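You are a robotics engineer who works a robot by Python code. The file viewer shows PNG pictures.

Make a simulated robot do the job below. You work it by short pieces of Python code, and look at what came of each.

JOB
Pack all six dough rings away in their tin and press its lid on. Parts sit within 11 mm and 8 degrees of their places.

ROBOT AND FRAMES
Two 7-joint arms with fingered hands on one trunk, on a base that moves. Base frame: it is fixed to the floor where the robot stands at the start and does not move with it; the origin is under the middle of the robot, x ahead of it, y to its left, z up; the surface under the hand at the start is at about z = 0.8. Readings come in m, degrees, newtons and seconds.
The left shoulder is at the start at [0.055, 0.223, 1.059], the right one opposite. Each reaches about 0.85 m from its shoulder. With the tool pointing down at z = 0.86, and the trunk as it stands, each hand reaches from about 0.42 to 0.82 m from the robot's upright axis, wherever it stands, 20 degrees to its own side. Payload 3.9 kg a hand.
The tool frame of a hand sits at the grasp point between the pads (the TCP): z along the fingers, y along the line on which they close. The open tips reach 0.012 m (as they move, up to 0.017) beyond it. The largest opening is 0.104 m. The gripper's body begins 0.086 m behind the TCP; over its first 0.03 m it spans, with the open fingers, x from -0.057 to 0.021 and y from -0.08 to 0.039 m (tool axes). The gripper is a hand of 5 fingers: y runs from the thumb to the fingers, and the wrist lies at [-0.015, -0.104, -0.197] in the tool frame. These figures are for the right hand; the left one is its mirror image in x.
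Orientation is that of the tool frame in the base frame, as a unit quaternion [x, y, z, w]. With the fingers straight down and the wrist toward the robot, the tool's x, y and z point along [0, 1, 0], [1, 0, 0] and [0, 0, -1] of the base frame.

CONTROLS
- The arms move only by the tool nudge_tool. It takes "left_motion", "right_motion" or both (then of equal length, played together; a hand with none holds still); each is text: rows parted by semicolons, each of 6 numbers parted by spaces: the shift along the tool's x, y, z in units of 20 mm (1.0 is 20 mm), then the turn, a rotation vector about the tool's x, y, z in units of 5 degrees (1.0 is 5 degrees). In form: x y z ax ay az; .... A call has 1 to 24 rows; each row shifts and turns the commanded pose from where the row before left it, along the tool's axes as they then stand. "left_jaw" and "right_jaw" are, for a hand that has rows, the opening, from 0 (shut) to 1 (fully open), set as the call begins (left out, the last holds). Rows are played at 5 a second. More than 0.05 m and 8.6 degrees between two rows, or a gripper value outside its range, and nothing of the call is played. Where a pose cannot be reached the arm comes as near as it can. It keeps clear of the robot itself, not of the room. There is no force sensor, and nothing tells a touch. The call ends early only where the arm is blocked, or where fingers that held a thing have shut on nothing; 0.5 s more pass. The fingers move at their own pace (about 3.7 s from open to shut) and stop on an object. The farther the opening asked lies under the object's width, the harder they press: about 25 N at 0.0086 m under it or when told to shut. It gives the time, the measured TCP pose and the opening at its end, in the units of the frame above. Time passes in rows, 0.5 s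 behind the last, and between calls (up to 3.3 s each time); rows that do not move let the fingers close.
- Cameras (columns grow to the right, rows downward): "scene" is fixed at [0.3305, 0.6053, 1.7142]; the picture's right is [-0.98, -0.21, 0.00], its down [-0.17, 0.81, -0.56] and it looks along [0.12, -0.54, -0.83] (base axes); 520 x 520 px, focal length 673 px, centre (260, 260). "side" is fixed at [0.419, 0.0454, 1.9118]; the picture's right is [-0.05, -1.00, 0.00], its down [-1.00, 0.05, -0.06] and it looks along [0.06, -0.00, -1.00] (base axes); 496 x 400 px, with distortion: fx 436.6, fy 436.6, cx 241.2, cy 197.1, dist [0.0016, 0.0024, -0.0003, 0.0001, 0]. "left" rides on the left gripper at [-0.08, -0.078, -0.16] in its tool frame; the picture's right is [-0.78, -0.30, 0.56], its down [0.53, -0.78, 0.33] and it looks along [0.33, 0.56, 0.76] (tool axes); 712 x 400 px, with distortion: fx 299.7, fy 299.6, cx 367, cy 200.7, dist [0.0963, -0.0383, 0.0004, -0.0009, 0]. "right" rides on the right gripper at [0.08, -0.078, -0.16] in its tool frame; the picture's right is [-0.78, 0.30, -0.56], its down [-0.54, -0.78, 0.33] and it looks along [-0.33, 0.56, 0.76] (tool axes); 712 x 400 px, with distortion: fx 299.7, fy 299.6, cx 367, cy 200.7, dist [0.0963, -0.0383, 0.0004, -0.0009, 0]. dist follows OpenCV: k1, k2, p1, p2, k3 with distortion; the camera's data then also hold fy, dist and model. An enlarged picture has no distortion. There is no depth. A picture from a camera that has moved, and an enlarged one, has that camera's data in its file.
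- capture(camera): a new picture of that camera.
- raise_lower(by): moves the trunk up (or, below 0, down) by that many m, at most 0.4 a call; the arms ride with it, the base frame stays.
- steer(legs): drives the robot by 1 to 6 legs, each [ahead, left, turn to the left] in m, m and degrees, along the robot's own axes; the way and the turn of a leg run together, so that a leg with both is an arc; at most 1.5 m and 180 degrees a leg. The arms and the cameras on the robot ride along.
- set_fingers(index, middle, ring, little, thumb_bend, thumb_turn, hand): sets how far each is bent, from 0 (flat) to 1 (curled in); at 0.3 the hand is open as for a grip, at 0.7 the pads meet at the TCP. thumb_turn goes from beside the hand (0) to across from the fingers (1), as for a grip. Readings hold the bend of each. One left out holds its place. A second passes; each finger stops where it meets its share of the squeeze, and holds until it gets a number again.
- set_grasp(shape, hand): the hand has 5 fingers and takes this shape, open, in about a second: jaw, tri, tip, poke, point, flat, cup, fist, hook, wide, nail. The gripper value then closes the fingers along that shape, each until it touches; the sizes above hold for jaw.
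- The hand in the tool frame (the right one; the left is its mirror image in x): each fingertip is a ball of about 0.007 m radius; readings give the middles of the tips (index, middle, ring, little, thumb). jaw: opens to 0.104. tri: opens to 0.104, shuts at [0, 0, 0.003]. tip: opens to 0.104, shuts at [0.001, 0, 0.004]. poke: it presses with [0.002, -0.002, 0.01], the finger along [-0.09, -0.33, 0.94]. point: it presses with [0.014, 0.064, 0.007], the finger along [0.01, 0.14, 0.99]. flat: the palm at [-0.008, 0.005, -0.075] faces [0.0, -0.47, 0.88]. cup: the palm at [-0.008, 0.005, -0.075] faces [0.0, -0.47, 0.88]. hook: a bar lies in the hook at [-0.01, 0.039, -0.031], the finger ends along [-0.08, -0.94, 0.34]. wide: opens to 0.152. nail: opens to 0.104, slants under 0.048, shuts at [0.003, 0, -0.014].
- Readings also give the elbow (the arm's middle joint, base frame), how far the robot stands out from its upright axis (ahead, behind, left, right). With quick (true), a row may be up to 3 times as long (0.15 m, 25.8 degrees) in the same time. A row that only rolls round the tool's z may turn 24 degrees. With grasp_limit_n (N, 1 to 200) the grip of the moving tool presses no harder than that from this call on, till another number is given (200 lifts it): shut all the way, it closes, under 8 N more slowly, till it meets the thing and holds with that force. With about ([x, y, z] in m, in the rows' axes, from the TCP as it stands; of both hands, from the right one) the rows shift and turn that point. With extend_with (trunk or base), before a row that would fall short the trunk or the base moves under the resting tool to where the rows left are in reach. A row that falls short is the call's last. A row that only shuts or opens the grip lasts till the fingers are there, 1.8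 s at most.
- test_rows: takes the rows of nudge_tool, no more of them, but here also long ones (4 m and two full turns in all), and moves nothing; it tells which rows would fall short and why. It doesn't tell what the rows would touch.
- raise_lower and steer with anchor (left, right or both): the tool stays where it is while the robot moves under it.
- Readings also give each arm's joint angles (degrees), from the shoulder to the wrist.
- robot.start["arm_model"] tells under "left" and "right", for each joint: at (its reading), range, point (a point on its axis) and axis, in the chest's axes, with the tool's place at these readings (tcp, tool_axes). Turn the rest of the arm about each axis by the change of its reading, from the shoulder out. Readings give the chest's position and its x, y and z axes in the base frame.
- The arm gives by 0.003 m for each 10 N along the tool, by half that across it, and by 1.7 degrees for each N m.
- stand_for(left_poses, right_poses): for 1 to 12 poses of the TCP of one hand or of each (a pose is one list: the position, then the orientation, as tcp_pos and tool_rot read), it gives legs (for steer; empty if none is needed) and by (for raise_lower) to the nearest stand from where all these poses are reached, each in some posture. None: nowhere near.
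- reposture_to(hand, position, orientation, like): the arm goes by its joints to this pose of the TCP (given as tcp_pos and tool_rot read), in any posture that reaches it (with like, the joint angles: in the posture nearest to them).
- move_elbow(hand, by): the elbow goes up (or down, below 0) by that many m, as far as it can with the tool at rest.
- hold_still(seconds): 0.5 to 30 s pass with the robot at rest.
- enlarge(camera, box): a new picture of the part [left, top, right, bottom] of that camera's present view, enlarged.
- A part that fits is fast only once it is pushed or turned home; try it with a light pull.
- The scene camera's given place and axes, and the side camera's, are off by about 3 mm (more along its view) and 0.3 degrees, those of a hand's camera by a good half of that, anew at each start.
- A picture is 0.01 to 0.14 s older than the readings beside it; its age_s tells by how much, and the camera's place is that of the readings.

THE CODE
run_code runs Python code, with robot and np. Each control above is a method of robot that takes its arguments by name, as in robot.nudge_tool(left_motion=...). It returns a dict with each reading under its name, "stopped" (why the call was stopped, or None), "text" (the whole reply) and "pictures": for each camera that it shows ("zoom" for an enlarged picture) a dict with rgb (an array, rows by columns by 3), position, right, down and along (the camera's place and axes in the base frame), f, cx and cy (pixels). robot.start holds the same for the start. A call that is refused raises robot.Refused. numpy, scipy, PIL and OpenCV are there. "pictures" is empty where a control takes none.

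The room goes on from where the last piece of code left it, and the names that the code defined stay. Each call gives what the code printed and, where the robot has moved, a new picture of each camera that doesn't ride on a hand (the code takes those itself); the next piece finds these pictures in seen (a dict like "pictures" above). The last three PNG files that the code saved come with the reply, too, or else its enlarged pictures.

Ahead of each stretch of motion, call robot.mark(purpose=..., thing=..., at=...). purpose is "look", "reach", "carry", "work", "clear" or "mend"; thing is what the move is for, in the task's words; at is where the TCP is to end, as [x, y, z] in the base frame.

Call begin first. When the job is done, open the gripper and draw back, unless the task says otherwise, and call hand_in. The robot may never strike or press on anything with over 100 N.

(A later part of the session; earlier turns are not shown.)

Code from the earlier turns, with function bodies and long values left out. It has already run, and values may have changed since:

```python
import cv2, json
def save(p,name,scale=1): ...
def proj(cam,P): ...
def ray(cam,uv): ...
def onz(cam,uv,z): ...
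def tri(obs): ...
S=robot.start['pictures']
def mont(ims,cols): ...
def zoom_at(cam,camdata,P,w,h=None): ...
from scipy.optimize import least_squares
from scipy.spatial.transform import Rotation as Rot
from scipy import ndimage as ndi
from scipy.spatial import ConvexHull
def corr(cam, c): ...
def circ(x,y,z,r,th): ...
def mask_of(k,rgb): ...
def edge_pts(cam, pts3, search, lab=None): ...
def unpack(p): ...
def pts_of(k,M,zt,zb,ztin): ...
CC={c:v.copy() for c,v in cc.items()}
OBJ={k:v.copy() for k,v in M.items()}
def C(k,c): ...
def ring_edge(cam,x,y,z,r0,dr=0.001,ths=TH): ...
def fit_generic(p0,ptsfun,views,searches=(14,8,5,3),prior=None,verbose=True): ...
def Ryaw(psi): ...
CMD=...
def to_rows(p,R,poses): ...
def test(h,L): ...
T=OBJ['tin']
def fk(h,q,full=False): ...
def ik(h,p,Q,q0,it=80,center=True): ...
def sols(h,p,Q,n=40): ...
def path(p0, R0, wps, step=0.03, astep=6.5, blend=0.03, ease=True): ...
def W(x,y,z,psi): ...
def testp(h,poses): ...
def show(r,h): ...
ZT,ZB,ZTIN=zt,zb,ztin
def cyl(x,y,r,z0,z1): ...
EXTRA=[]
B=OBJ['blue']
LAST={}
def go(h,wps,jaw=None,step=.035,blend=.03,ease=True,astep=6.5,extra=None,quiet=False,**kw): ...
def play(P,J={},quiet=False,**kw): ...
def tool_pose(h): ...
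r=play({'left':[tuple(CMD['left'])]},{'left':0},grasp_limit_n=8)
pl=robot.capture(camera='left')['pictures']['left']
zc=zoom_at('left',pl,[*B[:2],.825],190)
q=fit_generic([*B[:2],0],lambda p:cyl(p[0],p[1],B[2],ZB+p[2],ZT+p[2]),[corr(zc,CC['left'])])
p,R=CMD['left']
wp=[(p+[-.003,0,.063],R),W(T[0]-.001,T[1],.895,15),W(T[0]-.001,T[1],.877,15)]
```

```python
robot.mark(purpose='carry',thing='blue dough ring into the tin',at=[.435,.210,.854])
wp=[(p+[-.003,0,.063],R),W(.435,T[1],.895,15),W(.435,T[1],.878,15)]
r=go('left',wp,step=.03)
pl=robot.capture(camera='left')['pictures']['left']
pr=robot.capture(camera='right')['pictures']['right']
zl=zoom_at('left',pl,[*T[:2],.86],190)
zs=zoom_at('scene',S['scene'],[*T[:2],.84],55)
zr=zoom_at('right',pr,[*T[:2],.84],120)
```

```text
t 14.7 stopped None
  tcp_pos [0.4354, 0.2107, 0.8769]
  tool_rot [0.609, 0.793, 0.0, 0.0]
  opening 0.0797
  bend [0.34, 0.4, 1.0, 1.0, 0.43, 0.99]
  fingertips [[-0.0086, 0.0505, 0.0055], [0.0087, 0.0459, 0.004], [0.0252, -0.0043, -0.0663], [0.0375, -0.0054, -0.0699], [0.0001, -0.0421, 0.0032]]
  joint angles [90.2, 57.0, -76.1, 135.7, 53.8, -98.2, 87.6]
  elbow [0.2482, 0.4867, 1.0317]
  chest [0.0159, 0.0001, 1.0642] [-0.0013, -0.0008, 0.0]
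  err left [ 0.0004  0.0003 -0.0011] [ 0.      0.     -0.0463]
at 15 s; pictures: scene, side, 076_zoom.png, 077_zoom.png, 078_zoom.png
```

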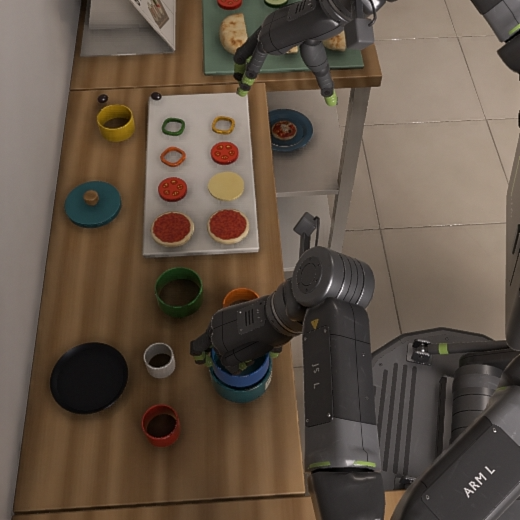

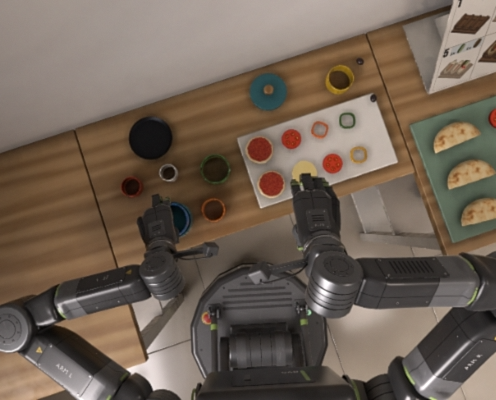

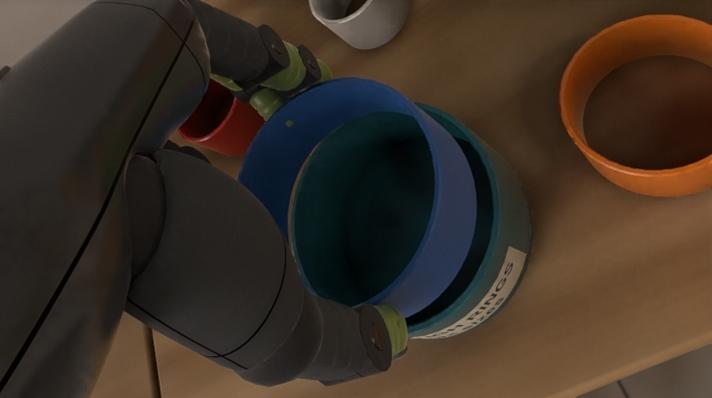

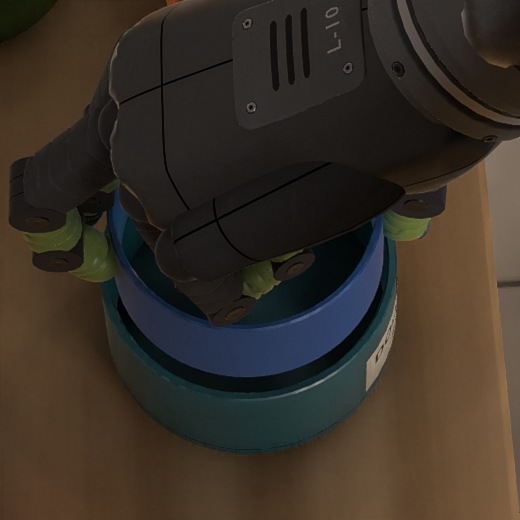

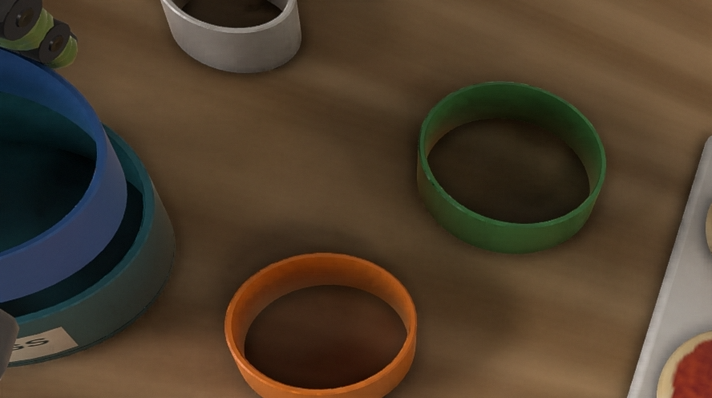

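```python
HR=ZT-ZB;WT=.0022
TH2=np.linspace(0,2*np.pi,120,endpoint=False)
def mask_of(k,rgb):
    hsv=cv2.cvtColor(cv2.GaussianBlur(rgb,(0,0),0.7),cv2.COLOR_RGB2HSV).astype(int);h,s,v=hsv[...,0],hsv[...,1],hsv[...,2]
    if k in('tin','lid'): m=(h>35)&(h<103)&(s>25)
    elif k=='blue': m=(h>102)&(h<140)&(s>70)
    elif k=='green': m=(h>30)&(h<76)&(s>70)
    elif k=='orange': m=(h>=7)&(h<17)&(s>175)&(v>50)
    elif k=='red': m=((h<8)|(h>170))&(s>140)
    elif k=='white': m=(s<70)&(v>70)
    elif k=='yellow': m=(h>18)&(h<31)&(s>150)
    return m
def ring_pts(q,r,H,wt=WT):
    # q: bottom centre xyz, tilt rx, ry ; returns [top out, bot out, top in, bot in]
    L=np.vstack([circ(0,0,H,r,TH2),circ(0,0,0,r,TH2),circ(0,0,H,r-wt,TH2),circ(0,0,0,r-wt,TH2)])
    return L@Rot.from_rotvec([q[3],q[4],0]).as_matrix().T+q[:3]
def contour_obs(cam,k,P,search,hole=True,cache={}):
    key=(id(cam['rgb']),k)
    if key not in cache:
        cache[key]=(mask_of(k,cam['rgb']).astype(np.float32),cv2.GaussianBlur(cv2.cvtColor(cam['rgb'].astype(np.float32)/255,cv2.COLOR_RGB2LAB),(0,0),0.9),cam['rgb'])
    m,lab,_=cache[key];H,Wd=m.shape;uv=proj(cam,P);n=len(TH2);out=[]
    polys=[uv[j*n:(j+1)*n].astype(np.float32) for j in range(4)]
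    hull=set(ConvexHull(uv[:2*n]).vertices)
    for j in range(4 if hole else 2):
        c=polys[j];t=np.roll(c,-1,0)-np.roll(c,1,0);nr=np.stack([t[:,1],-t[:,0]],1);nr/=np.linalg.norm(nr,axis=1)[:,None]
        if (nr[0]@(c[0]-c.mean(0))<0)!=(j>=2): nr=-nr   # normal points out of the material
        for i in range(n):
            if j<2 and j*n+i not in hull: continue
            if j>=2 and cv2.pointPolygonTest(polys[5-j],tuple(map(float,c[i])),True)<3: continue
            s=np.arange(-search-4,search+4.01,.25);qq=c[i]+s[:,None]*nr[i]-.5
            if qq.min()<1 or qq[:,0].max()>Wd-2 or qq[:,1].max()>H-2: continue
            mm=ndi.map_coordinates(m,[qq[:,1],qq[:,0]],order=1);cs=np.r_[0,np.cumsum(mm)]
            a=np.arange(16,len(s)-16);sc=(cs[a]-cs[a-16]-(cs[a+16]-cs[a]))/16
            b=(sc-0.004*abs(s[a])).argmax()
            if sc[b]<.7: continue
            prof=np.stack([ndi.map_coordinates(lab[...,cc_],[qq[:,1],qq[:,0]],order=3,prefilter=False) for cc_ in range(3)],1)
            g=np.linalg.norm(np.gradient(prof,axis=0),axis=1);jj=a[b]-8+g[a[b]-8:a[b]+9].argmax()
            out.append((j*n+i,c[i]+s[jj]*nr[i],nr[i]))
    return tuple(np.array([o[z] for o in out]) for z in range(3))
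def fit_ring(k,views,q0,free=(0,1,2,3,4),searches=(20,12,7,4,3),r=None,H=None,hole=True,draw=None):
    r=r or OBJ[k][2];H=H or HR;q=np.array(q0,float);free=list(free)
    def full(x): z=q.copy();z[free]=x;return z
    for s in searches:
        E=[contour_obs(c,k,ring_pts(q,r,H),s,hole) for c in views]
        def rs(x): 
            P=ring_pts(full(x),r,H);return np.concatenate([((proj(c,P[i])-t)*n).sum(1) for c,(i,t,n) in zip(views,E) if len(i)])
        q=full(least_squares(rs,q[free],loss='cauchy',f_scale=max(.7,s/5),x_scale=np.array([1e-3]*3+[.02]*2)[free]).x)
    print(' fit',k,'n',[len(e[0]) for e in E],'med %.2f'%np.median(abs(rs(q[free]))),'pos',q[:3],'tilt',np.degrees(q[3:]).round(1))
    return q
def shifted(cam,d): o=dict(cam);o['position']=np.array(cam['position'])+d;return o
def overlay(cam,Ps,gain=1.5):
    im=np.clip(cam['rgb'].astype(float)*gain,0,255).astype(np.uint8)
    for P in Ps:
        for u,v in proj(cam,P):
            if 0<=u<im.shape[1] and 0<=v<im.shape[0]: im[int(v),int(u)]=(255,255,255)
    return im
TINQ=np.array([T[0],T[1],ZB,0,0])
def reg(cam,refs):
    ds=[]
    for k in refs:
        if k=='tin': q0=TINQ;q=fit_ring('tin',[cam],q0,(0,1),H=ZTIN-ZB,hole=False,searches=(10,6,3))
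        else: q0=np.array([*OBJ[k][:2],ZB,0,0]);q=fit_ring(k,[cam],q0,(0,1),searches=(10,6,3))
        ds.append((q0-q)[:3])
    print(' reg',np.array(ds));return shifted(cam,np.mean(ds,0))
vl=reg(corr(zl,CC['left']),['tin','orange']);vr=reg(corr(zr,CC['right']),['tin','orange','green']);vs=reg(corr(zs,CC['scene']),['tin'])
q0=[T[0],T[1],.85,0,0]
for v in([vl],[vs],[vl,vs,vr]): q=fit_ring('blue',v,q0)
print(q[:2]-T[:2])
save(mont([overlay(v,[ring_pts(q,OBJ['blue'][2],HR),ring_pts(TINQ,T[2],ZTIN-ZB)[:360]]) for v in(vl,vs,vr)],2),'o.png')
```

```text
fit tin n [51] med 0.54 pos [0.439  0.2107 0.8001] tilt [0. 0.]
 fit orange n [138] med 0.49 pos [0.4582 0.1122 0.8001] tilt [0. 0.]
 reg [[-0.0001 -0.0003  0.    ]
 [ 0.0003  0.0003  0.    ]]
 fit tin n [24] med 0.17 pos [0.4389 0.2103 0.8001] tilt [0. 0.]
 fit orange n [176] med 0.22 pos [0.4586 0.1125 0.8001] tilt [0. 0.]
 fit green n [186] med 0.19 pos [0.5606 0.1026 0.8001] tilt [0. 0.]
 reg [[-0.      0.0002  0.    ]
 [-0.      0.      0.    ]
 [-0.0001  0.0001  0.    ]]
 fit tin n [42] med 0.03 pos [0.4388 0.2104 0.8001] tilt [0. 0.]
 reg [[0. 0. 0.]]
 fit blue n [150] med 0.23 pos [0.4374 0.2108 0.8521] tilt [1.  0.3]
 fit blue n [96] med 0.24 pos [0.4384 0.211  0.8487] tilt [1.  0.7]
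 fit blue n [150, 96, 78] med 0.48 pos [0.4384 0.2116 0.8502] tilt [1.2 0.1]
[-0.0005  0.0012]
at 15 s; pictures: o.png
```

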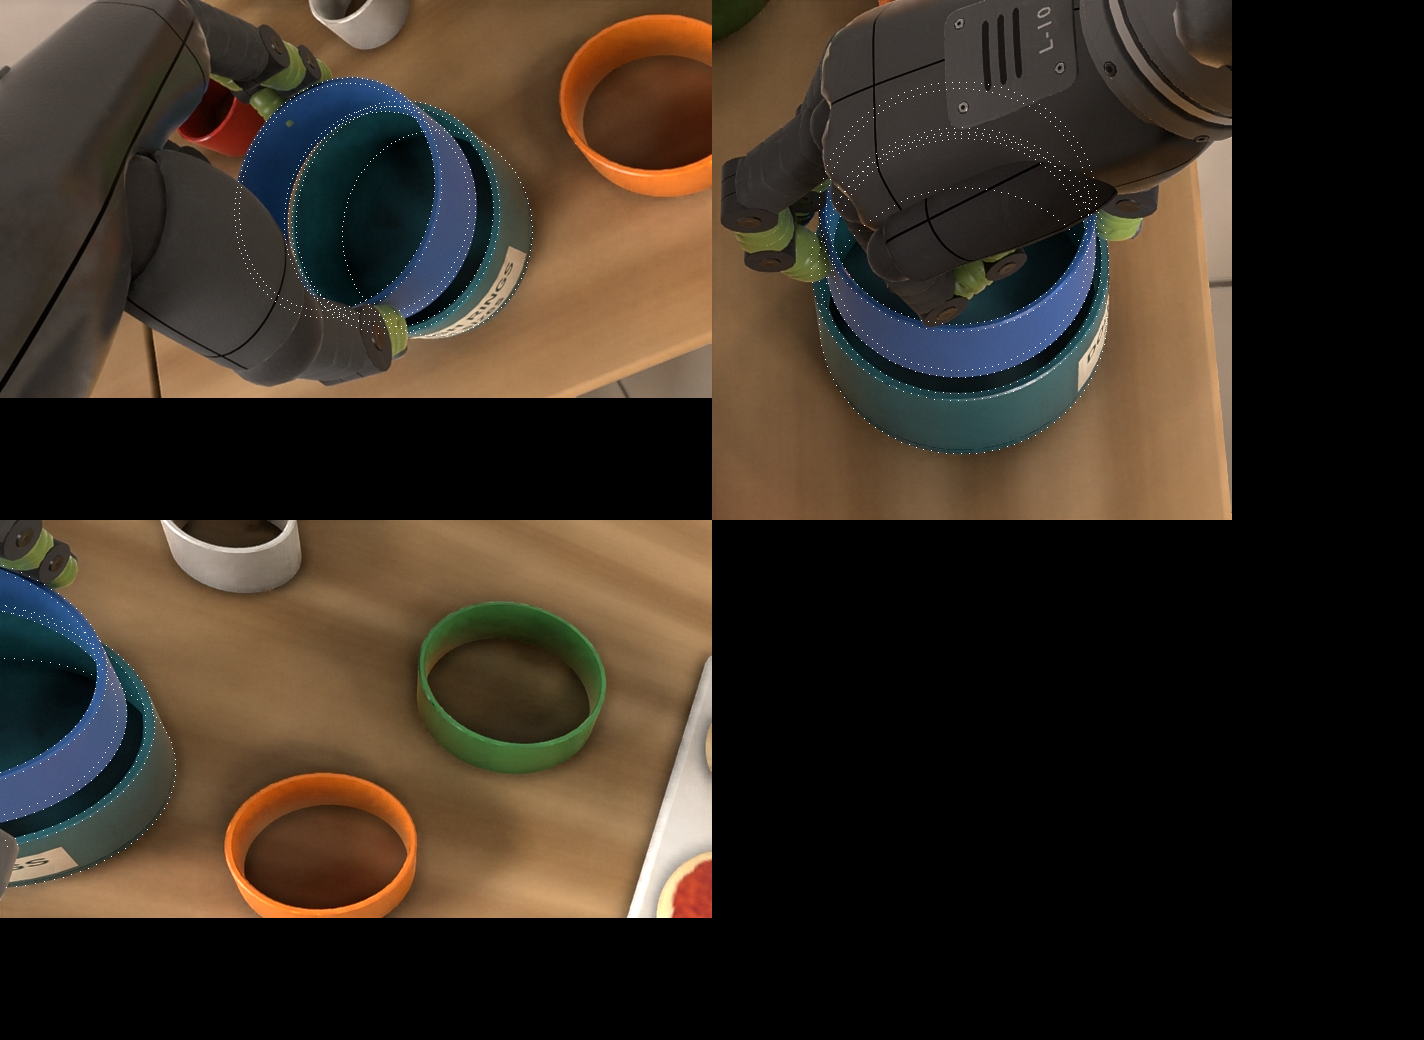

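```python
def lower(h,dxy,dz,R=None,n=4):
    p,R0=CMD[h];R=R0 if R is None else R
    d=np.array([dxy[0],dxy[1],0])
    fr=[.12]+list(np.linspace(.12,1,n)[1:])
    return play({h:[(p+d+[0,0,-dz*f],R) for f in fr]},quiet=True)
r=lower('left',(.0005,-.001),.022);print(r['left_tcp_pos'],r['left_fingertips'])
zs=zoom_at('scene',S['scene'],[*T[:2],.84],55)
pl=robot.capture(camera='left')['pictures']['left'];zl=zoom_at('left',pl,[*T[:2],.845],190)
vs=reg(corr(zs,CC['scene']),['tin']);vl=reg(corr(zl,CC['left']),['tin'])
q=fit_ring('blue',[vs,vl],[T[0],T[1],.828,0,0]);print(q[:2]-T[:2])
if q[2]<.832 and np.abs(q[3:]).max()<.06:
    robot.mark(purpose='clear',thing='blue dough ring',at=[.435,.21,.885])
    r=play({'left':[tuple(CMD['left'])]},{'left':.092})
    zs=zoom_at('scene',S['scene'],[*T[:2],.84],55)
    pl=robot.capture(camera='left')['pictures']['left'];zl=zoom_at('left',pl,[*T[:2],.845],190)
```

```text
err left [-0.0002  0.0001  0.0008] [ 0.      0.     -0.0463]
[0.4353, 0.2095, 0.8568] [[-0.0076, 0.0506, 0.005], [0.0087, 0.0459, 0.004], [0.0252, -0.0043, -0.0663], [0.0375, -0.0054, -0.0699], [0.0001, -0.0421, 0.0032]]
 fit tin n [39] med 0.09 pos [0.4388 0.2102 0.8001] tilt [0. 0.]
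 reg [[0.     0.0002 0.    ]]
 fit tin n [13] med 1.20 pos [0.4415 0.2132 0.8001] tilt [0. 0.]
 reg [[-0.0027 -0.0028  0.    ]]
 fit blue n [85, 133] med 0.81 pos [0.4374 0.2078 0.8277] tilt [-0.9  2.4]
[-0.0015 -0.0026]
t 17.7 stopped None
  tcp_pos [0.4354, 0.209, 0.8565]
  tool_rot [0.609, 0.793, 0.0, 0.0]
  opening 0.0927
  bend [0.35, 0.35, 0.96, 0.97, 0.34, 0.98]
  fingertips [[-0.0089, 0.0528, 0.0041], [0.0091, 0.0533, 0.0042], [0.0256, -0.0075, -0.0555], [0.037, -0.0078, -0.0631], [0.0003, -0.0538, 0.0027]]
  joint angles [87.3, 56.6, -77.9, 135.6, 49.9, -96.8, 88.7]
  elbow [0.2469, 0.4872, 1.0224]
  chest [0.0159, 0.0001, 1.0642] [-0.0013, -0.0008, 0.0]
  err left [-0.0001 -0.0004  0.0005] [ 0.      0.     -0.0463]
at 18 s; pictures: scene, side, 083_zoom.png, 085_zoom.png, 087_zoom.png
```

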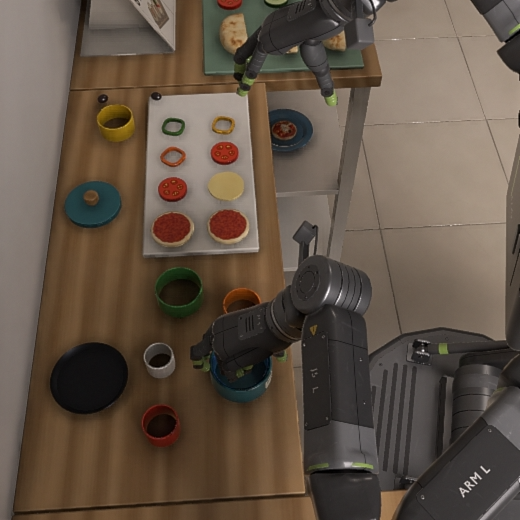

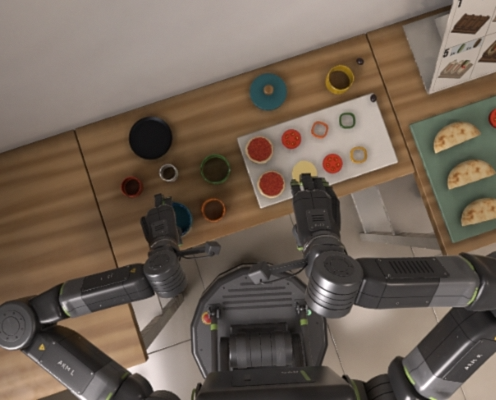

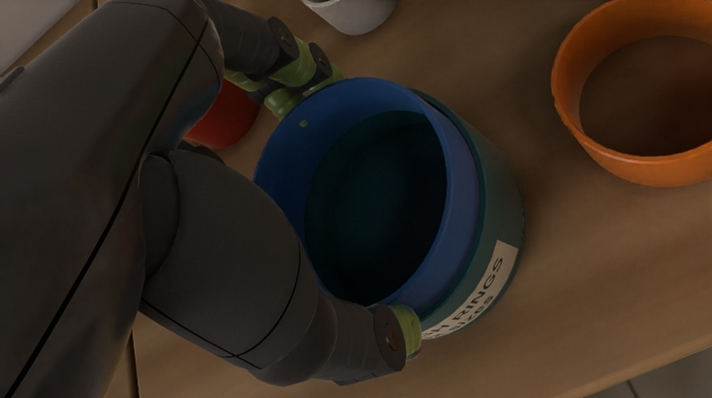

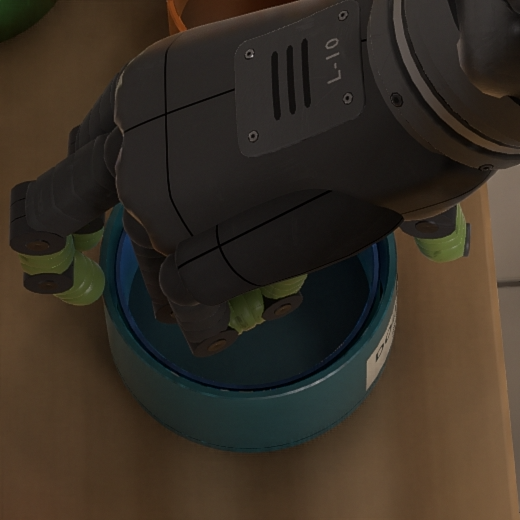

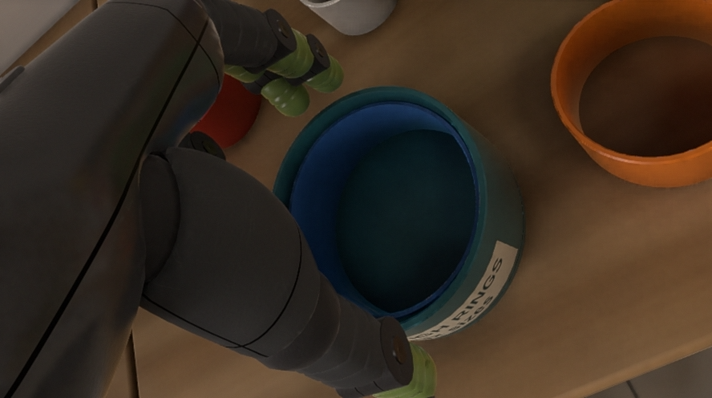

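```python
def handview(h,P,w=190):
    pc=robot.capture(camera=h)['pictures'][h];return corr(zoom_at(h,pc,P,w),CC[h])
def fixview(c,P,w=50):
    return corr(zoom_at(c,S[c],P,w),CC[c])
def reach(h,k,psi,zg,zs=.885,margin=.014,step=.03):
    o=OBJ[k];p,R=CMD[h]
    robot.mark(purpose='reach',thing=k+' dough ring',at=[float(o[0]),float(o[1]),zg])
    r=go(h,[(np.array([p[0],p[1],zs]),R),W(o[0],o[1],zs,psi),W(o[0],o[1],zg,psi)],jaw=2*o[2]+margin,step=step,blend=[.03,.025])
    v=handview(h,[*o[:2],.82],170)
    q=fit_ring(k,[v],[*o[:2],ZB,0,0],(0,1));tp,tR=tool_pose(h)
    print('ring top in tool',tR.T@(q[:3]+[0,0,HR]-tp));return q
q=reach('left','green',15,.829)
NEST={}
def nest(k,prev=None):
    V=[fixview('scene',[*T[:2],.83],44),fixview('side',[*T[:2],.83],41)]
    qt=fit_ring('tin',V,TINQ,(0,1),H=ZTIN-ZB,hole=False,searches=(10,6,3))
    return V,qt
V,qt=nest('blue')
qb=fit_ring('blue',V,[*T[:2],.803,0,0],(0,1,2),searches=(8,5,3))
```

```text
t 20.1 stopped None
  tcp_pos [0.5599, 0.1019, 0.8266]
  tool_rot [0.609, 0.793, 0.0, -0.001]
  opening 0.0865
  bend [0.37, 0.37, 0.95, 0.96, 0.37, 0.98]
  fingertips [[-0.0085, 0.0495, 0.0036], [0.0085, 0.0499, 0.0043], [0.0249, -0.0079, -0.0543], [0.0363, -0.0088, -0.062], [0.0003, -0.0515, 0.0032]]
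  joint angles [87.8, 30.3, -82.2, 103.4, 44.1, -91.7, 85.0]
  elbow [0.3426, 0.3716, 1.0094]
  chest [0.017, 0.0001, 1.0653] [-0.0013, -0.0008, 0.0]
  err left [-0.0006 -0.0009 -0.0024] [ 0.0698  0.0909 -0.0463]
 fit green n [144] med 0.47 pos [0.5598 0.1023 0.8001] tilt [0. 0.]
ring top in tool [ 0.0004 -0.     -0.0044]
 fit tin n [39, 28] med 0.03 pos [0.4389 0.21   0.8001] tilt [0. 0.]
 fit blue n [48, 36] med 0.32 pos [0.4391 0.2094 0.8037] tilt [0. 0.]
at 20 s; pictures: scene, side, 091_zoom.png, 092_zoom.png, 093_zoom.png
```

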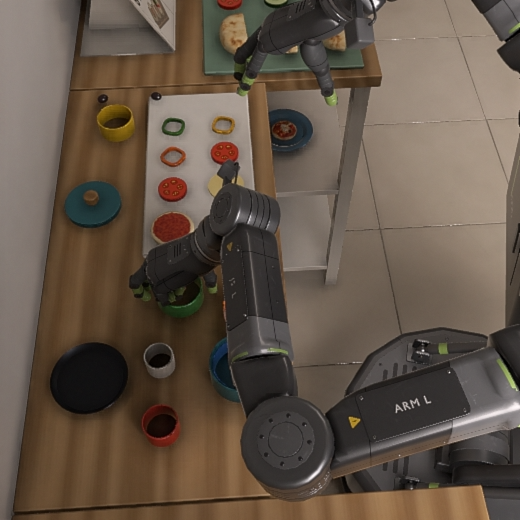

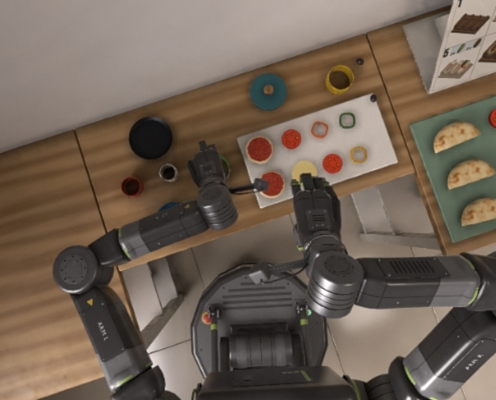

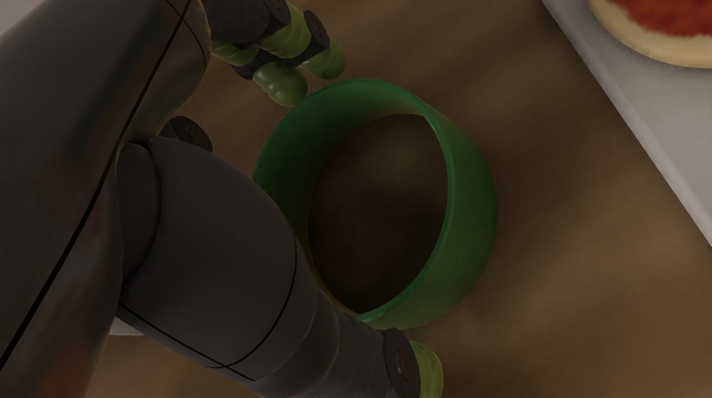

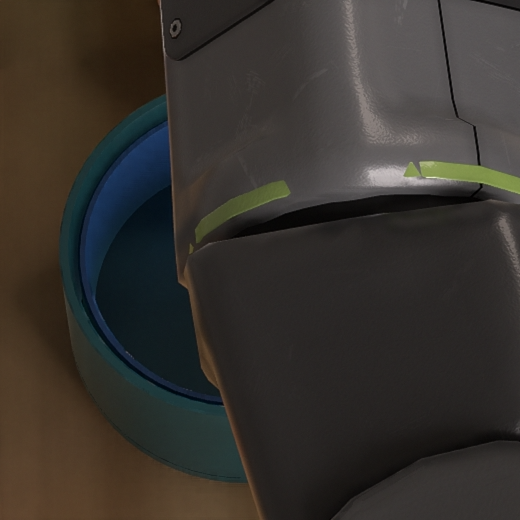

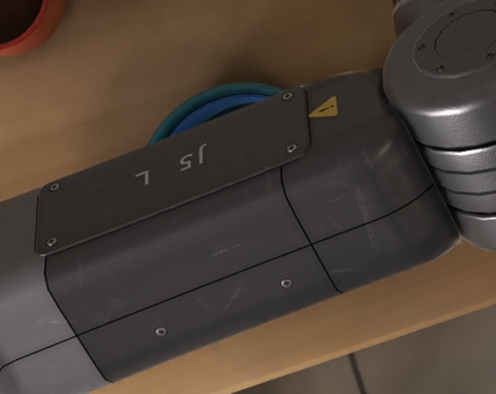

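```python
TINQ=qt.copy();NEST['blue']=qb
def grip(h,k,force=8):
    o=OBJ[k]
    r=play({h:[tuple(CMD[h])]},{h:0},grasp_limit_n=force)
    v=handview(h,[*o[:2],.82],170)
    q=fit_ring(k,[v],[*o[:2],ZB,0,0],(0,1,3,4));tp,tR=tool_pose(h)
    off=tR.T@(q[:3]-tp);print('ring bottom in tool',off)
    return off,abs(r[h+'_opening']-2*o[2])<.007
def carry(h,k,off,psi,target,zbot=.849,zc=.864):
    p,R=CMD[h];R2=Ryaw(psi);e=np.array([target[0],target[1],zbot])-R2@off;z=e[2]+zc-zbot
    robot.mark(purpose='carry',thing=k+' dough ring into the tin',at=[float(e[0]),float(e[1]),.855])
    return go(h,[(np.array([p[0],p[1],z]),R),(np.array([e[0],e[1],z]),R2),(e,R2)],step=.03,blend=[.025,.02])
def hover_fit(h,k,off,refs):
    tp,tR=tool_pose(h);b=tp+tR@off
    vh=handview(h,[*T[:2],.86],190);vs=fixview('scene',[*T[:2],.84],50)
    vh2=reg(vh,refs)
    q=fit_ring(k,[vs],[*b,0,0]);q=fit_ring(k,[vh2],[*b,0,0]);q=fit_ring(k,[vs,vh2],[*b,0,0])
    save(mont([overlay(v,[ring_pts(q,OBJ[k][2],HR)]) for v in(vh2,vs)],2),'o.png')
    return q,vh2,vs
off,ok=grip('left','green')
if ok:
    r=carry('left','green',off,15,(NEST['blue'][:2]+TINQ[:2])/2)
    q,vh,vs=hover_fit('left','green',off,['tin','orange'])
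    qb2=fit_ring('blue',[vh,vs],NEST['blue'],(0,1),searches=(8,5,3))
```

```text
t 21.9 stopped None
  tcp_pos [0.5599, 0.1019, 0.827]
  tool_rot [0.609, 0.793, 0.0, 0.0]
  opening 0.0661
  bend [0.45, 0.46, 0.99, 1.0, 0.44, 0.99]
  fingertips [[-0.0088, 0.0396, 0.0047], [0.0086, 0.0385, 0.0038], [0.0252, -0.0074, -0.0608], [0.0364, -0.0069, -0.0671], [-0.0006, -0.0421, 0.0032]]
  joint angles [87.9, 30.3, -82.2, 103.4, 44.1, -91.7, 85.0]
  elbow [0.3426, 0.3716, 1.0094]
  chest [0.017, 0.0002, 1.0653] [-0.0013, -0.0008, 0.0]
  err left [-0.0006 -0.0009 -0.002 ] [ 0.      0.     -0.0463]
 fit green n [124] med 0.26 pos [0.5597 0.1019 0.8001] tilt [ 0.1 -0.6]
ring bottom in tool [ 0.     -0.0002  0.0269]
t 24.3 stopped None
  tcp_pos [0.4409, 0.211, 0.8749]
  tool_rot [0.609, 0.793, 0.0, 0.0]
  opening 0.0662
  bend [0.45, 0.46, 1.0, 1.0, 0.44, 0.99]
  fingertips [[-0.0088, 0.0396, 0.0047], [0.0086, 0.0385, 0.0038], [0.025, -0.0044, -0.0661], [0.0377, -0.0051, -0.0696], [-0.0006, -0.0421, 0.0032]]
  joint angles [89.4, 56.4, -76.1, 134.7, 53.0, -97.8, 87.2]
  elbow [0.2495, 0.4855, 1.0337]
  chest [0.0168, 0.0016, 1.0661] [-0.0013, -0.0008, 0.0]
  err left [ 0.0017  0.0013 -0.001 ] [ 0.      0.     -0.0463]
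 fit tin n [24] med 0.43 pos [0.4385 0.2106 0.8001] tilt [0. 0.]
 fit orange n [145] med 0.50 pos [0.4587 0.1135 0.8001] tilt [0. 0.]
 reg [[ 0.0004 -0.0006  0.    ]
 [-0.0001 -0.001   0.    ]]
 fit green n [95] med 0.06 pos [0.4387 0.2111 0.8513] tilt [-0.   0.1]
 fit green n [154] med 0.23 pos [0.4383 0.2093 0.8508] tilt [ 0.3 -0.2]
 fit green n [94, 150] med 0.27 pos [0.4391 0.2102 0.8489] tilt [ 0.6 -0.5]
 fit blue n [103, 45] med 1.12 pos [0.4395 0.2095 0.8037] tilt [0. 0.]
at 24 s; pictures: scene, side, o.png
```

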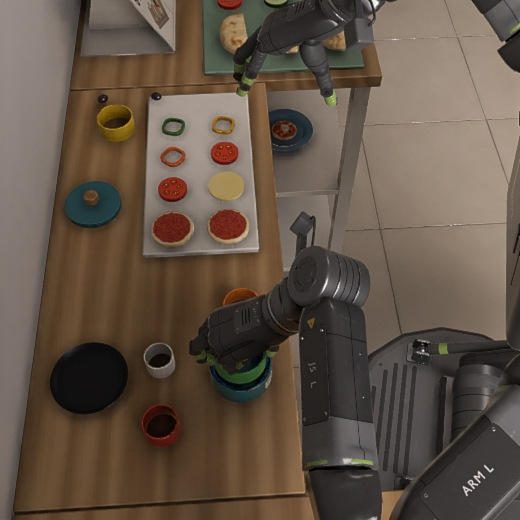

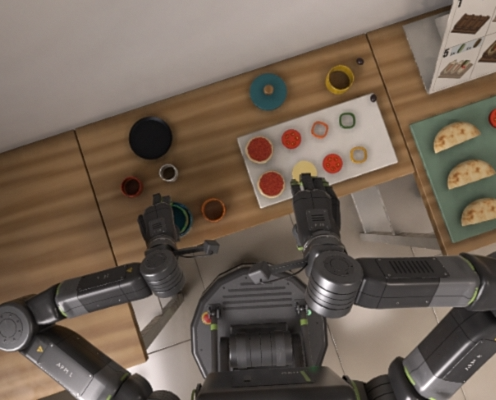

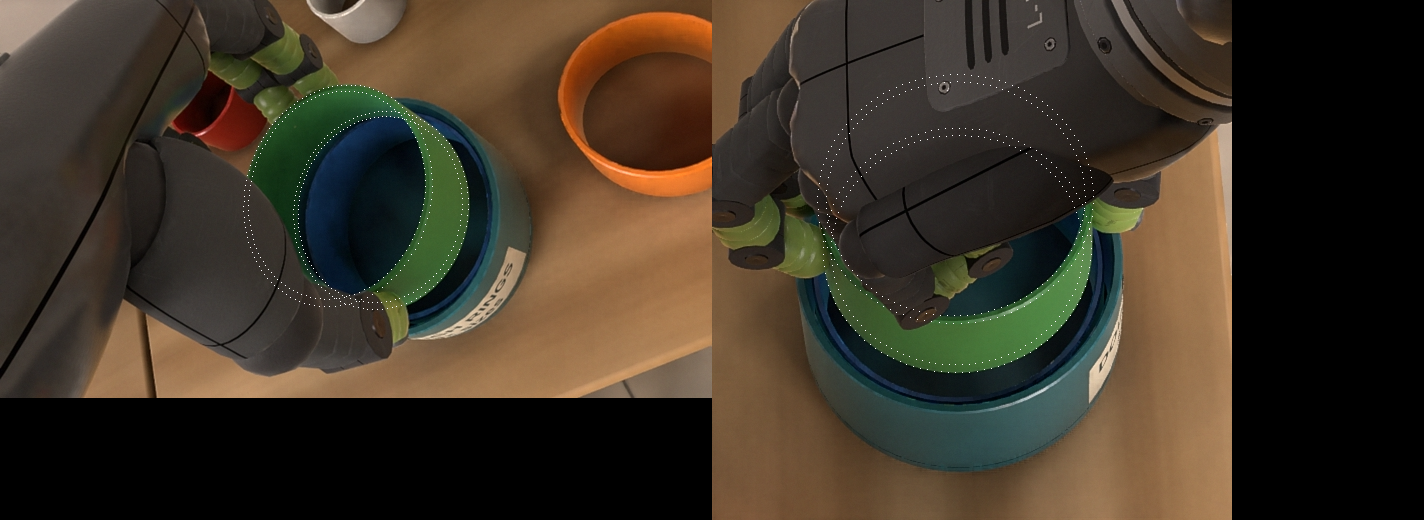

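```python
def insert(h,k,q,target,dz,openby=.009,gain=.8):
    r=lower(h,(np.array(target)-q[:2])*gain,dz);print(r[h+'_tcp_pos'],r[h+'_fingertips'])
    vs=fixview('scene',[*T[:2],.84],50);vh=handview(h,[*T[:2],.845],190)
    q0=[*target,q[2]-dz,q[3],q[4]]
    q1=fit_ring(k,[vh],q0,searches=(12,7,4));tp,tR=tool_pose(h);print('in tool',tR.T@(q1[:3]-tp))
    return q1,vs,vh
def release(h,k,openby=.009):
    robot.mark(purpose='clear',thing=k+' dough ring',at=[float(CMD[h][0][0]),float(CMD[h][0][1]),.885])
    r=play({h:[tuple(CMD[h])]},{h:2*OBJ[k][2]+openby},quiet=True)
    vs=fixview('scene',[*T[:2],.84],50);vh=handview(h,[*T[:2],.835],150)
    return vs,vh
q1,vs,vh=insert('left','green',q,(.4392,.2095),.0215)
if q1[2]<.8325 and np.abs(q1[3:]).max()<.07: vs,vh=release('left','green')
```

```text
err left [ 0.0002  0.0001 -0.0005] [ 0.0909 -0.0698 -0.0463]
[0.4395, 0.2093, 0.8539] [[-0.0088, 0.0396, 0.0047], [0.0086, 0.0385, 0.0038], [0.025, -0.0044, -0.0661], [0.0377, -0.0051, -0.0696], [-0.0006, -0.0421, 0.0032]]
 fit green n [126] med 0.58 pos [0.4417 0.2146 0.8193] tilt [-0.4  2.9]
in tool [0.0046 0.0034 0.0346]
  err left [ 0.0001  0.     -0.0002] [ 0.0909 -0.0698 -0.0463]
at 27 s; pictures: scene, side, 106_zoom.png, 108_zoom.png, 110_zoom.png
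```

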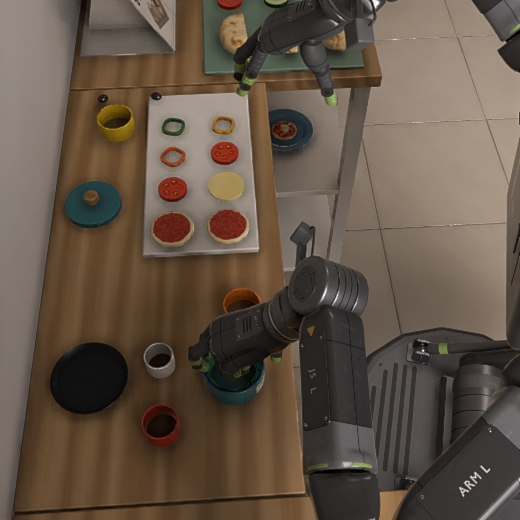

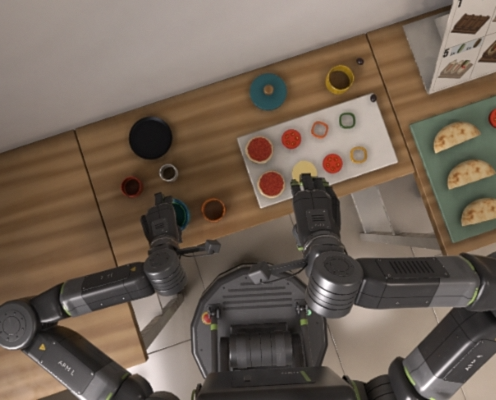

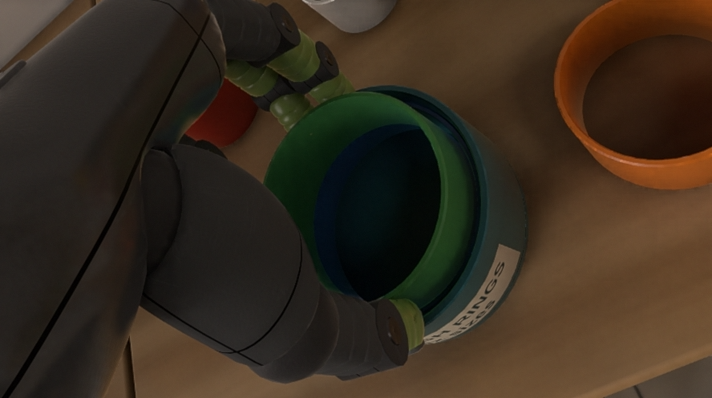

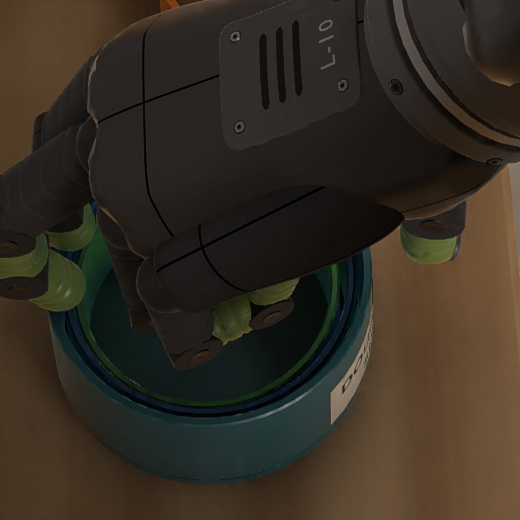

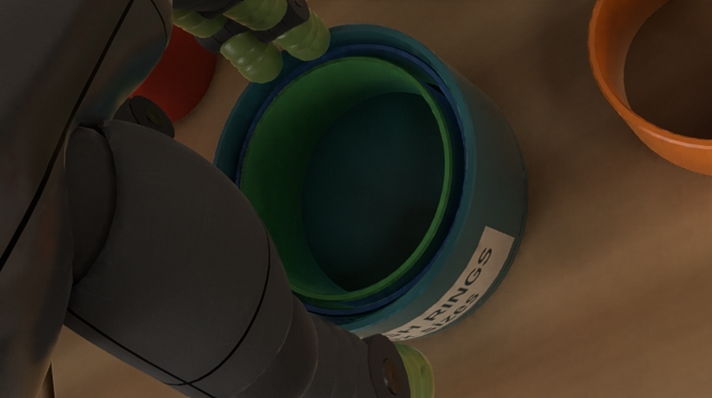

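```python
qt=fit_ring('tin',[vs],TINQ+[.009,.005,0,0,0],(0,1),H=ZTIN-ZB,hole=False)
TINQ=qt.copy();T=np.array([qt[0],qt[1],T[2]])
Y=OBJ['yellow']
p,R=CMD['left']
PL=path(p,R,[(p+[0,0,.05],R),W(.42,.42,.99,0)],step=.025,blend=.04);testp('left',PL)
for psi in(-10,-5,0):
    PR=path(*CMD['right'],[W(Y[0]-.005,Y[1],.895,psi),W(Y[0],Y[1],.858,psi)],step=.035);testp('right',PR+[W(Y[0],Y[1],.828,psi),W(Y[0],Y[1],.89,psi),W(.7,-.12,.89,5),W(.62,-.01,.89,15),W(.53,.1,.89,25),W(T[0],T[1],.89,35),W(T[0],T[1],.855,35)])
```

```text
fit tin n [34] med 0.05 pos [0.4484 0.2157 0.8001] tilt [0. 0.]
13 every row is in reach
23 right hand would fall short: row 22, 23 (row 22: the arm would meet the other arm; short by 0.013 m and 1.0 degrees; the last pose is in reach with the trunk moved by -0.15 m; with extend_with the robot looks for a place from which the rows are in reach)
23 right hand would fall short: row 22, 23 (row 22: the arm would meet the other arm; short by 0.013 m and 1.0 degrees; the last pose is in reach with the trunk moved by -0.15 m; with extend_with the robot looks for a place from which the rows are in reach)
23 right hand would fall short: row 22, 23 (row 22: the arm would meet the other arm; short by 0.013 m and 1.0 degrees; the last pose is in reach with the trunk moved by -0.15 m; with extend_with the robot looks for a place from which the rows are in reach)
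at 27 s; pictures: scene, side
```

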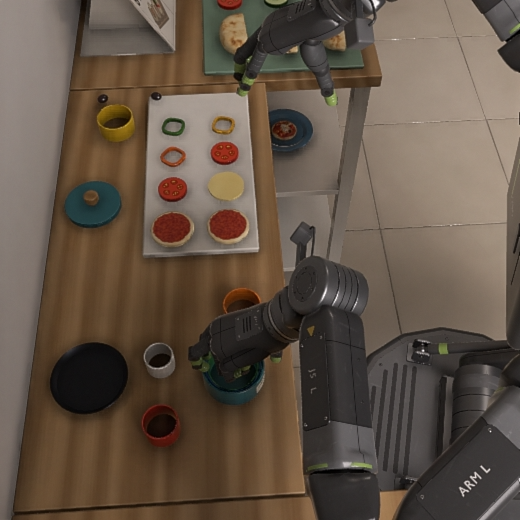

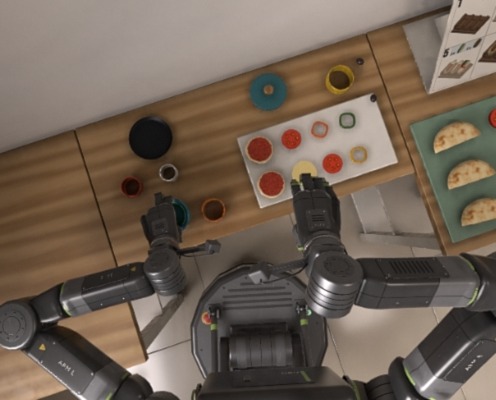

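```python
print(ik('left',np.array([.48,.41,.97]),Ryaw(-5),LAST['r']['left_joint angles']))
robot.mark(purpose='reach',thing='yellow dough ring (left hand makes room)',at=[float(Y[0]),float(Y[1]),.829])
r=robot.set_grasp(shape='tri',hand='right')
PL=path(p,R,[(p+[0,0,.06],R),W(.48,.41,.97,-5)],step=.022,blend=.035)
PR=path(*CMD['right'],[W(Y[0]-.005,Y[1],.895,-5),W(Y[0]-.001,Y[1],.856,-5)],step=.035)
r=play({'left':PL,'right':PR},{'right':2*Y[2]+.014})
v=handview('right',[*Y[:2],.825],170)
q=fit_ring('yellow',[v],[*Y[:2],ZB,0,0],(0,1));tp,tR=tool_pose('right');print('ring top in tool',tR.T@(q[:3]+[0,0,HR]-tp))
q_=fit_ring('yellow',[v],[*Y[:2],ZB,0,0],(0,1,2))
V,qt=nest('green')
qb=fit_ring('blue',V,[*T[:2],.8035,0,0],(0,1),searches=(8,5,3))
qg=fit_ring('green',V,[*T[:2],.8035,0,0],(0,1,2),searches=(8,5,3))
```

```text
(array([ 95.9623,  82.7789, -66.7946, 108.6919,  82.9017, -74.7402,  21.4265]), np.float64(1.0082249914020582e-05))
t 32.4 stopped None
  tcp_pos [0.4789, 0.41, 0.9703]
  tool_rot [0.737, 0.676, -0.002, 0.0]
  opening 0.0813
  bend [0.39, 0.39, 0.95, 0.96, 0.39, 0.98]
  fingertips [[-0.0091, 0.0483, 0.0045], [0.0083, 0.0477, 0.0037], [0.025, -0.0068, -0.0547], [0.0368, -0.0083, -0.062], [0.0005, -0.0487, 0.0022]]
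  joint angles [90.9, 82.5, -60.9, 109.2, 82.5, -75.8, 21.8]
  elbow [0.1149, 0.5466, 1.063]
  chest [0.0168, 0.0026, 1.0661] [-0.0013, -0.0008, 0.0]
  err left [-0.0011  0.      0.0003] [-0.1548  0.169   0.0561]
t 32.4 stopped None
  tcp_pos [0.7728, -0.2242, 0.8573]
  tool_rot [0.737, 0.676, -0.001, -0.002]
  opening 0.0768
  bend [0.4, 0.4, 0.95, 0.96, 0.41, 0.99]
  fingertips [[0.0092, 0.0463, 0.0045], [-0.0081, 0.0462, 0.0039], [-0.025, -0.0074, -0.0558], [-0.0365, -0.0086, -0.0618], [0.0001, -0.0465, 0.0027]]
  joint angles [98.8, 18.3, -91.0, 36.6, -105.8, 55.7, -151.4]
  elbow [0.372, -0.3066, 1.0613]
  chest [0.0168, 0.0026, 1.0661] [-0.0013, -0.0008, 0.0]
  err right [0.0002 0.0009 0.0013] [0.0915 0.2393 0.0561]
 fit yellow n [198] med 0.28 pos [ 0.7729 -0.2251  0.8001] tilt [0. 0.]
ring top in tool [-0.0009  0.0003  0.0263]
 fit yellow n [198] med 0.02 pos [ 0.7727 -0.2248  0.801 ] tilt [0. 0.]
 fit tin n [57, 85] med 0.04 pos [0.4484 0.2158 0.8001] tilt [0. 0.]
 fit blue n [73, 117] med 0.52 pos [0.4484 0.2148 0.8035] tilt [0. 0.]
 fit green n [95, 161] med 0.48 pos [0.4487 0.2166 0.8042] tilt [0. 0.]
at 32 s; pictures: scene, side, 120_zoom.png, 121_zoom.png, 122_zoom.png
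```

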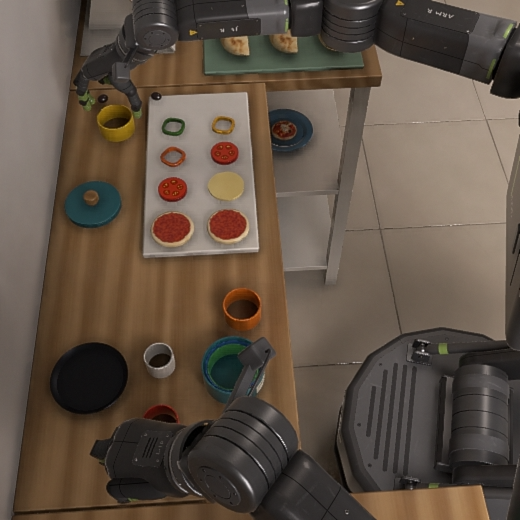

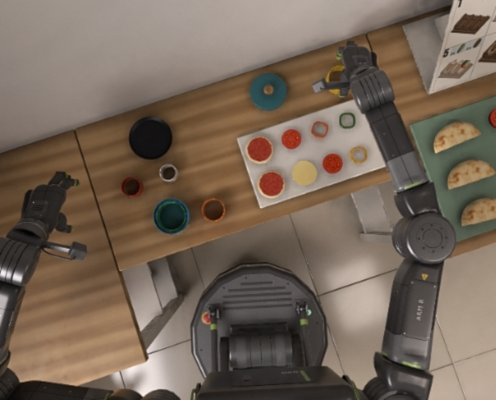

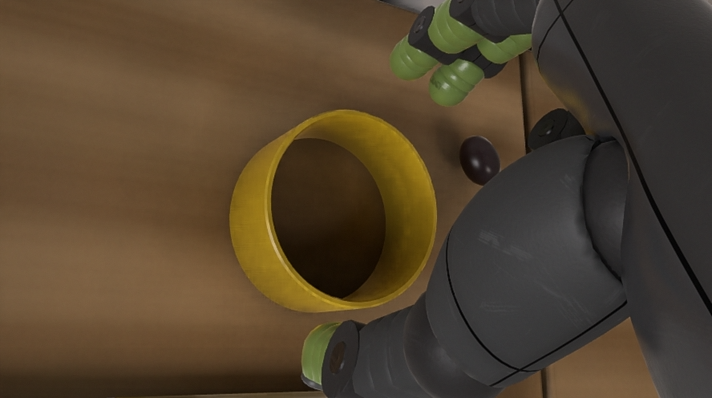

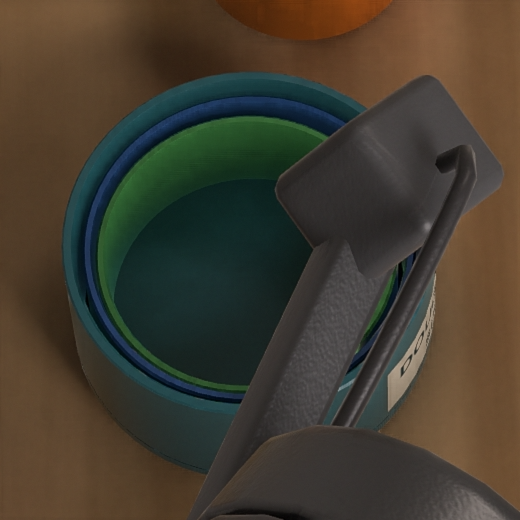

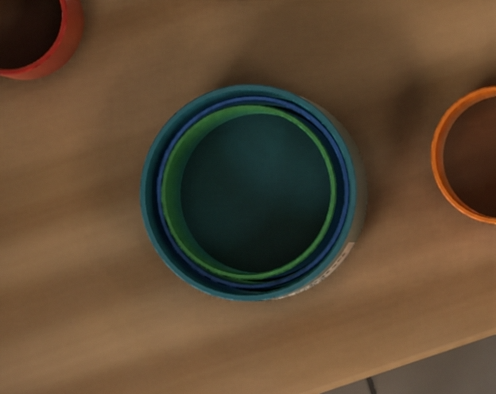

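```python
TINQ=qt.copy();NEST['blue']=qb;NEST['green']=qg
p,R=CMD['right']
r=go('right',[(p+[.0003,-.0003,-.0275],R)],step=.011,ease=False,quiet=True)
off,ok=grip('right','yellow');print(ok)
p,R=CMD['right']
for psi in(25,35):
    testp('right',path(p,R,[(p+[-.01,0,.062],R),W(T[0],T[1],.893,psi),W(T[0],T[1],.857,psi)],step=.035))
```

```text
err right [-0.0008  0.0015 -0.001 ] [0.0915 0.2393 0.0561]
t 35.1 stopped None
  tcp_pos [0.7721, -0.2239, 0.8278]
  tool_rot [0.737, 0.676, -0.001, -0.002]
  opening 0.0588
  bend [0.46, 0.46, 0.99, 1.0, 0.49, 1.0]
  fingertips [[0.0075, 0.0375, 0.0041], [-0.0087, 0.038, 0.004], [-0.0247, -0.0081, -0.0608], [-0.0359, -0.0066, -0.0673], [0.0002, -0.0359, 0.0026]]
  joint angles [96.2, 17.9, -91.4, 35.4, -106.3, 52.9, -151.3]
  elbow [0.3743, -0.3068, 1.0433]
  chest [0.0168, 0.0027, 1.0661] [-0.0013, -0.0008, 0.0]
  err right [-0.0008  0.0015 -0.0007] [0.0915 0.2393 0.0561]
 fit yellow n [151] med 0.23 pos [ 0.7735 -0.2249  0.8001] tilt [-0.2 -0.2]
ring bottom in tool [-0.0009  0.0016  0.0277]
True
20 every row is in reach
20 every row is in reach
at 35 s; pictures: scene, side, 127_zoom.png
```

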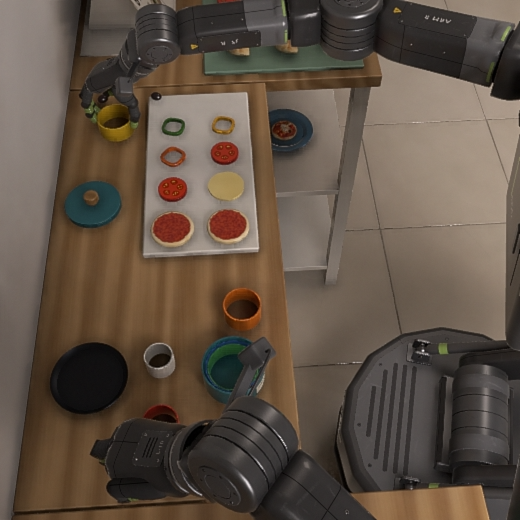

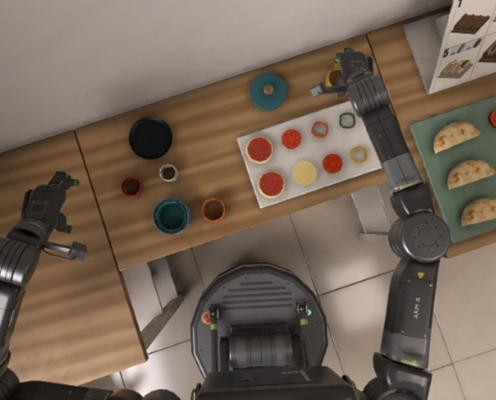

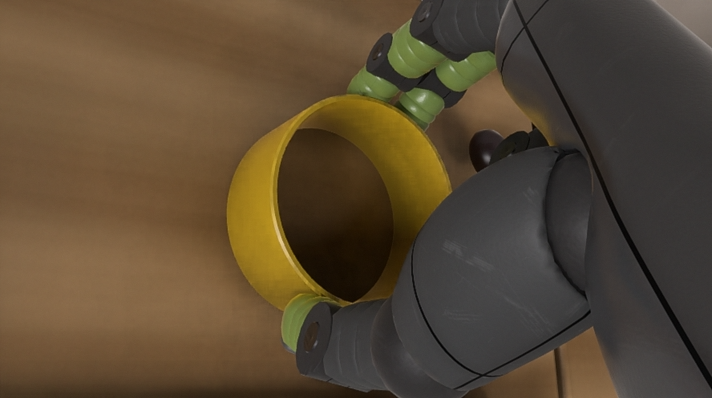

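```python
r=carry('right','yellow',off,25,NEST['green'][:2])
tp,tR=tool_pose('right');b=tp+tR@off
vr=handview('right',[*T[:2],.86],190);vl=handview('left',[*T[:2],.85],110);vs=fixview('scene',[*T[:2],.84],50)
vr=reg(vr,['tin']);vl=reg(vl,['tin'])
for V in([vs],[vr],[vl],[vs,vr,vl]): q=fit_ring('yellow',V,[*b,0,0])
qg=fit_ring('green',[vr,vs],NEST['green'],(0,1),searches=(8,5,3))
save(mont([overlay(v,[ring_pts(q,Y[2],HR),ring_pts(NEST['green'],OBJ['green'][2],HR)[240:360]]) for v in(vr,vs,vl)],2),'o.png')
```

```text
t 40.2 stopped None
  tcp_pos [0.4459, 0.2167, 0.8744]
  tool_rot [0.538, 0.843, 0.002, -0.001]
  opening 0.0598
  bend [0.47, 0.46, 1.0, 1.0, 0.47, 0.99]
  fingertips [[0.0084, 0.0367, 0.004], [-0.0087, 0.038, 0.004], [-0.0255, -0.004, -0.0652], [-0.0371, -0.0053, -0.0698], [0.0005, -0.0353, 0.0039]]
  joint angles [105.3, -10.1, -93.4, 87.1, -119.8, 75.5, -102.0]
  elbow [0.3747, -0.1457, 1.0926]
  chest [0.0172, 0.0029, 1.0649] [-0.0013, -0.0008, 0.0]
  err right [-0.0009 -0.0001 -0.0023] [ 0.2548 -0.0265 -0.0918]
 fit tin n [37] med 0.02 pos [0.4481 0.2154 0.8001] tilt [0. 0.]
 reg [[0.0003 0.0004 0.    ]]
 fit tin n [10] med 0.15 pos [0.4471 0.216  0.8001] tilt [0. 0.]
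 reg [[ 0.0013 -0.0002  0.    ]]
 fit yellow n [93] med 0.24 pos [0.4486 0.2177 0.8485] tilt [-0.4 -1.3]
 fit yellow n [164] med 0.24 pos [0.4474 0.2174 0.8484] tilt [-0.1 -1.2]
 fit yellow n [94] med 0.31 pos [0.4482 0.2174 0.8465] tilt [-0.2 -1.5]
 fit yellow n [93, 164, 95] med 0.51 pos [0.4481 0.2174 0.8472] tilt [-0.3 -1.3]
 fit green n [63, 52] med 0.82 pos [0.4489 0.2166 0.8042] tilt [0. 0.]
at 40 s; pictures: scene, side, o.png
```

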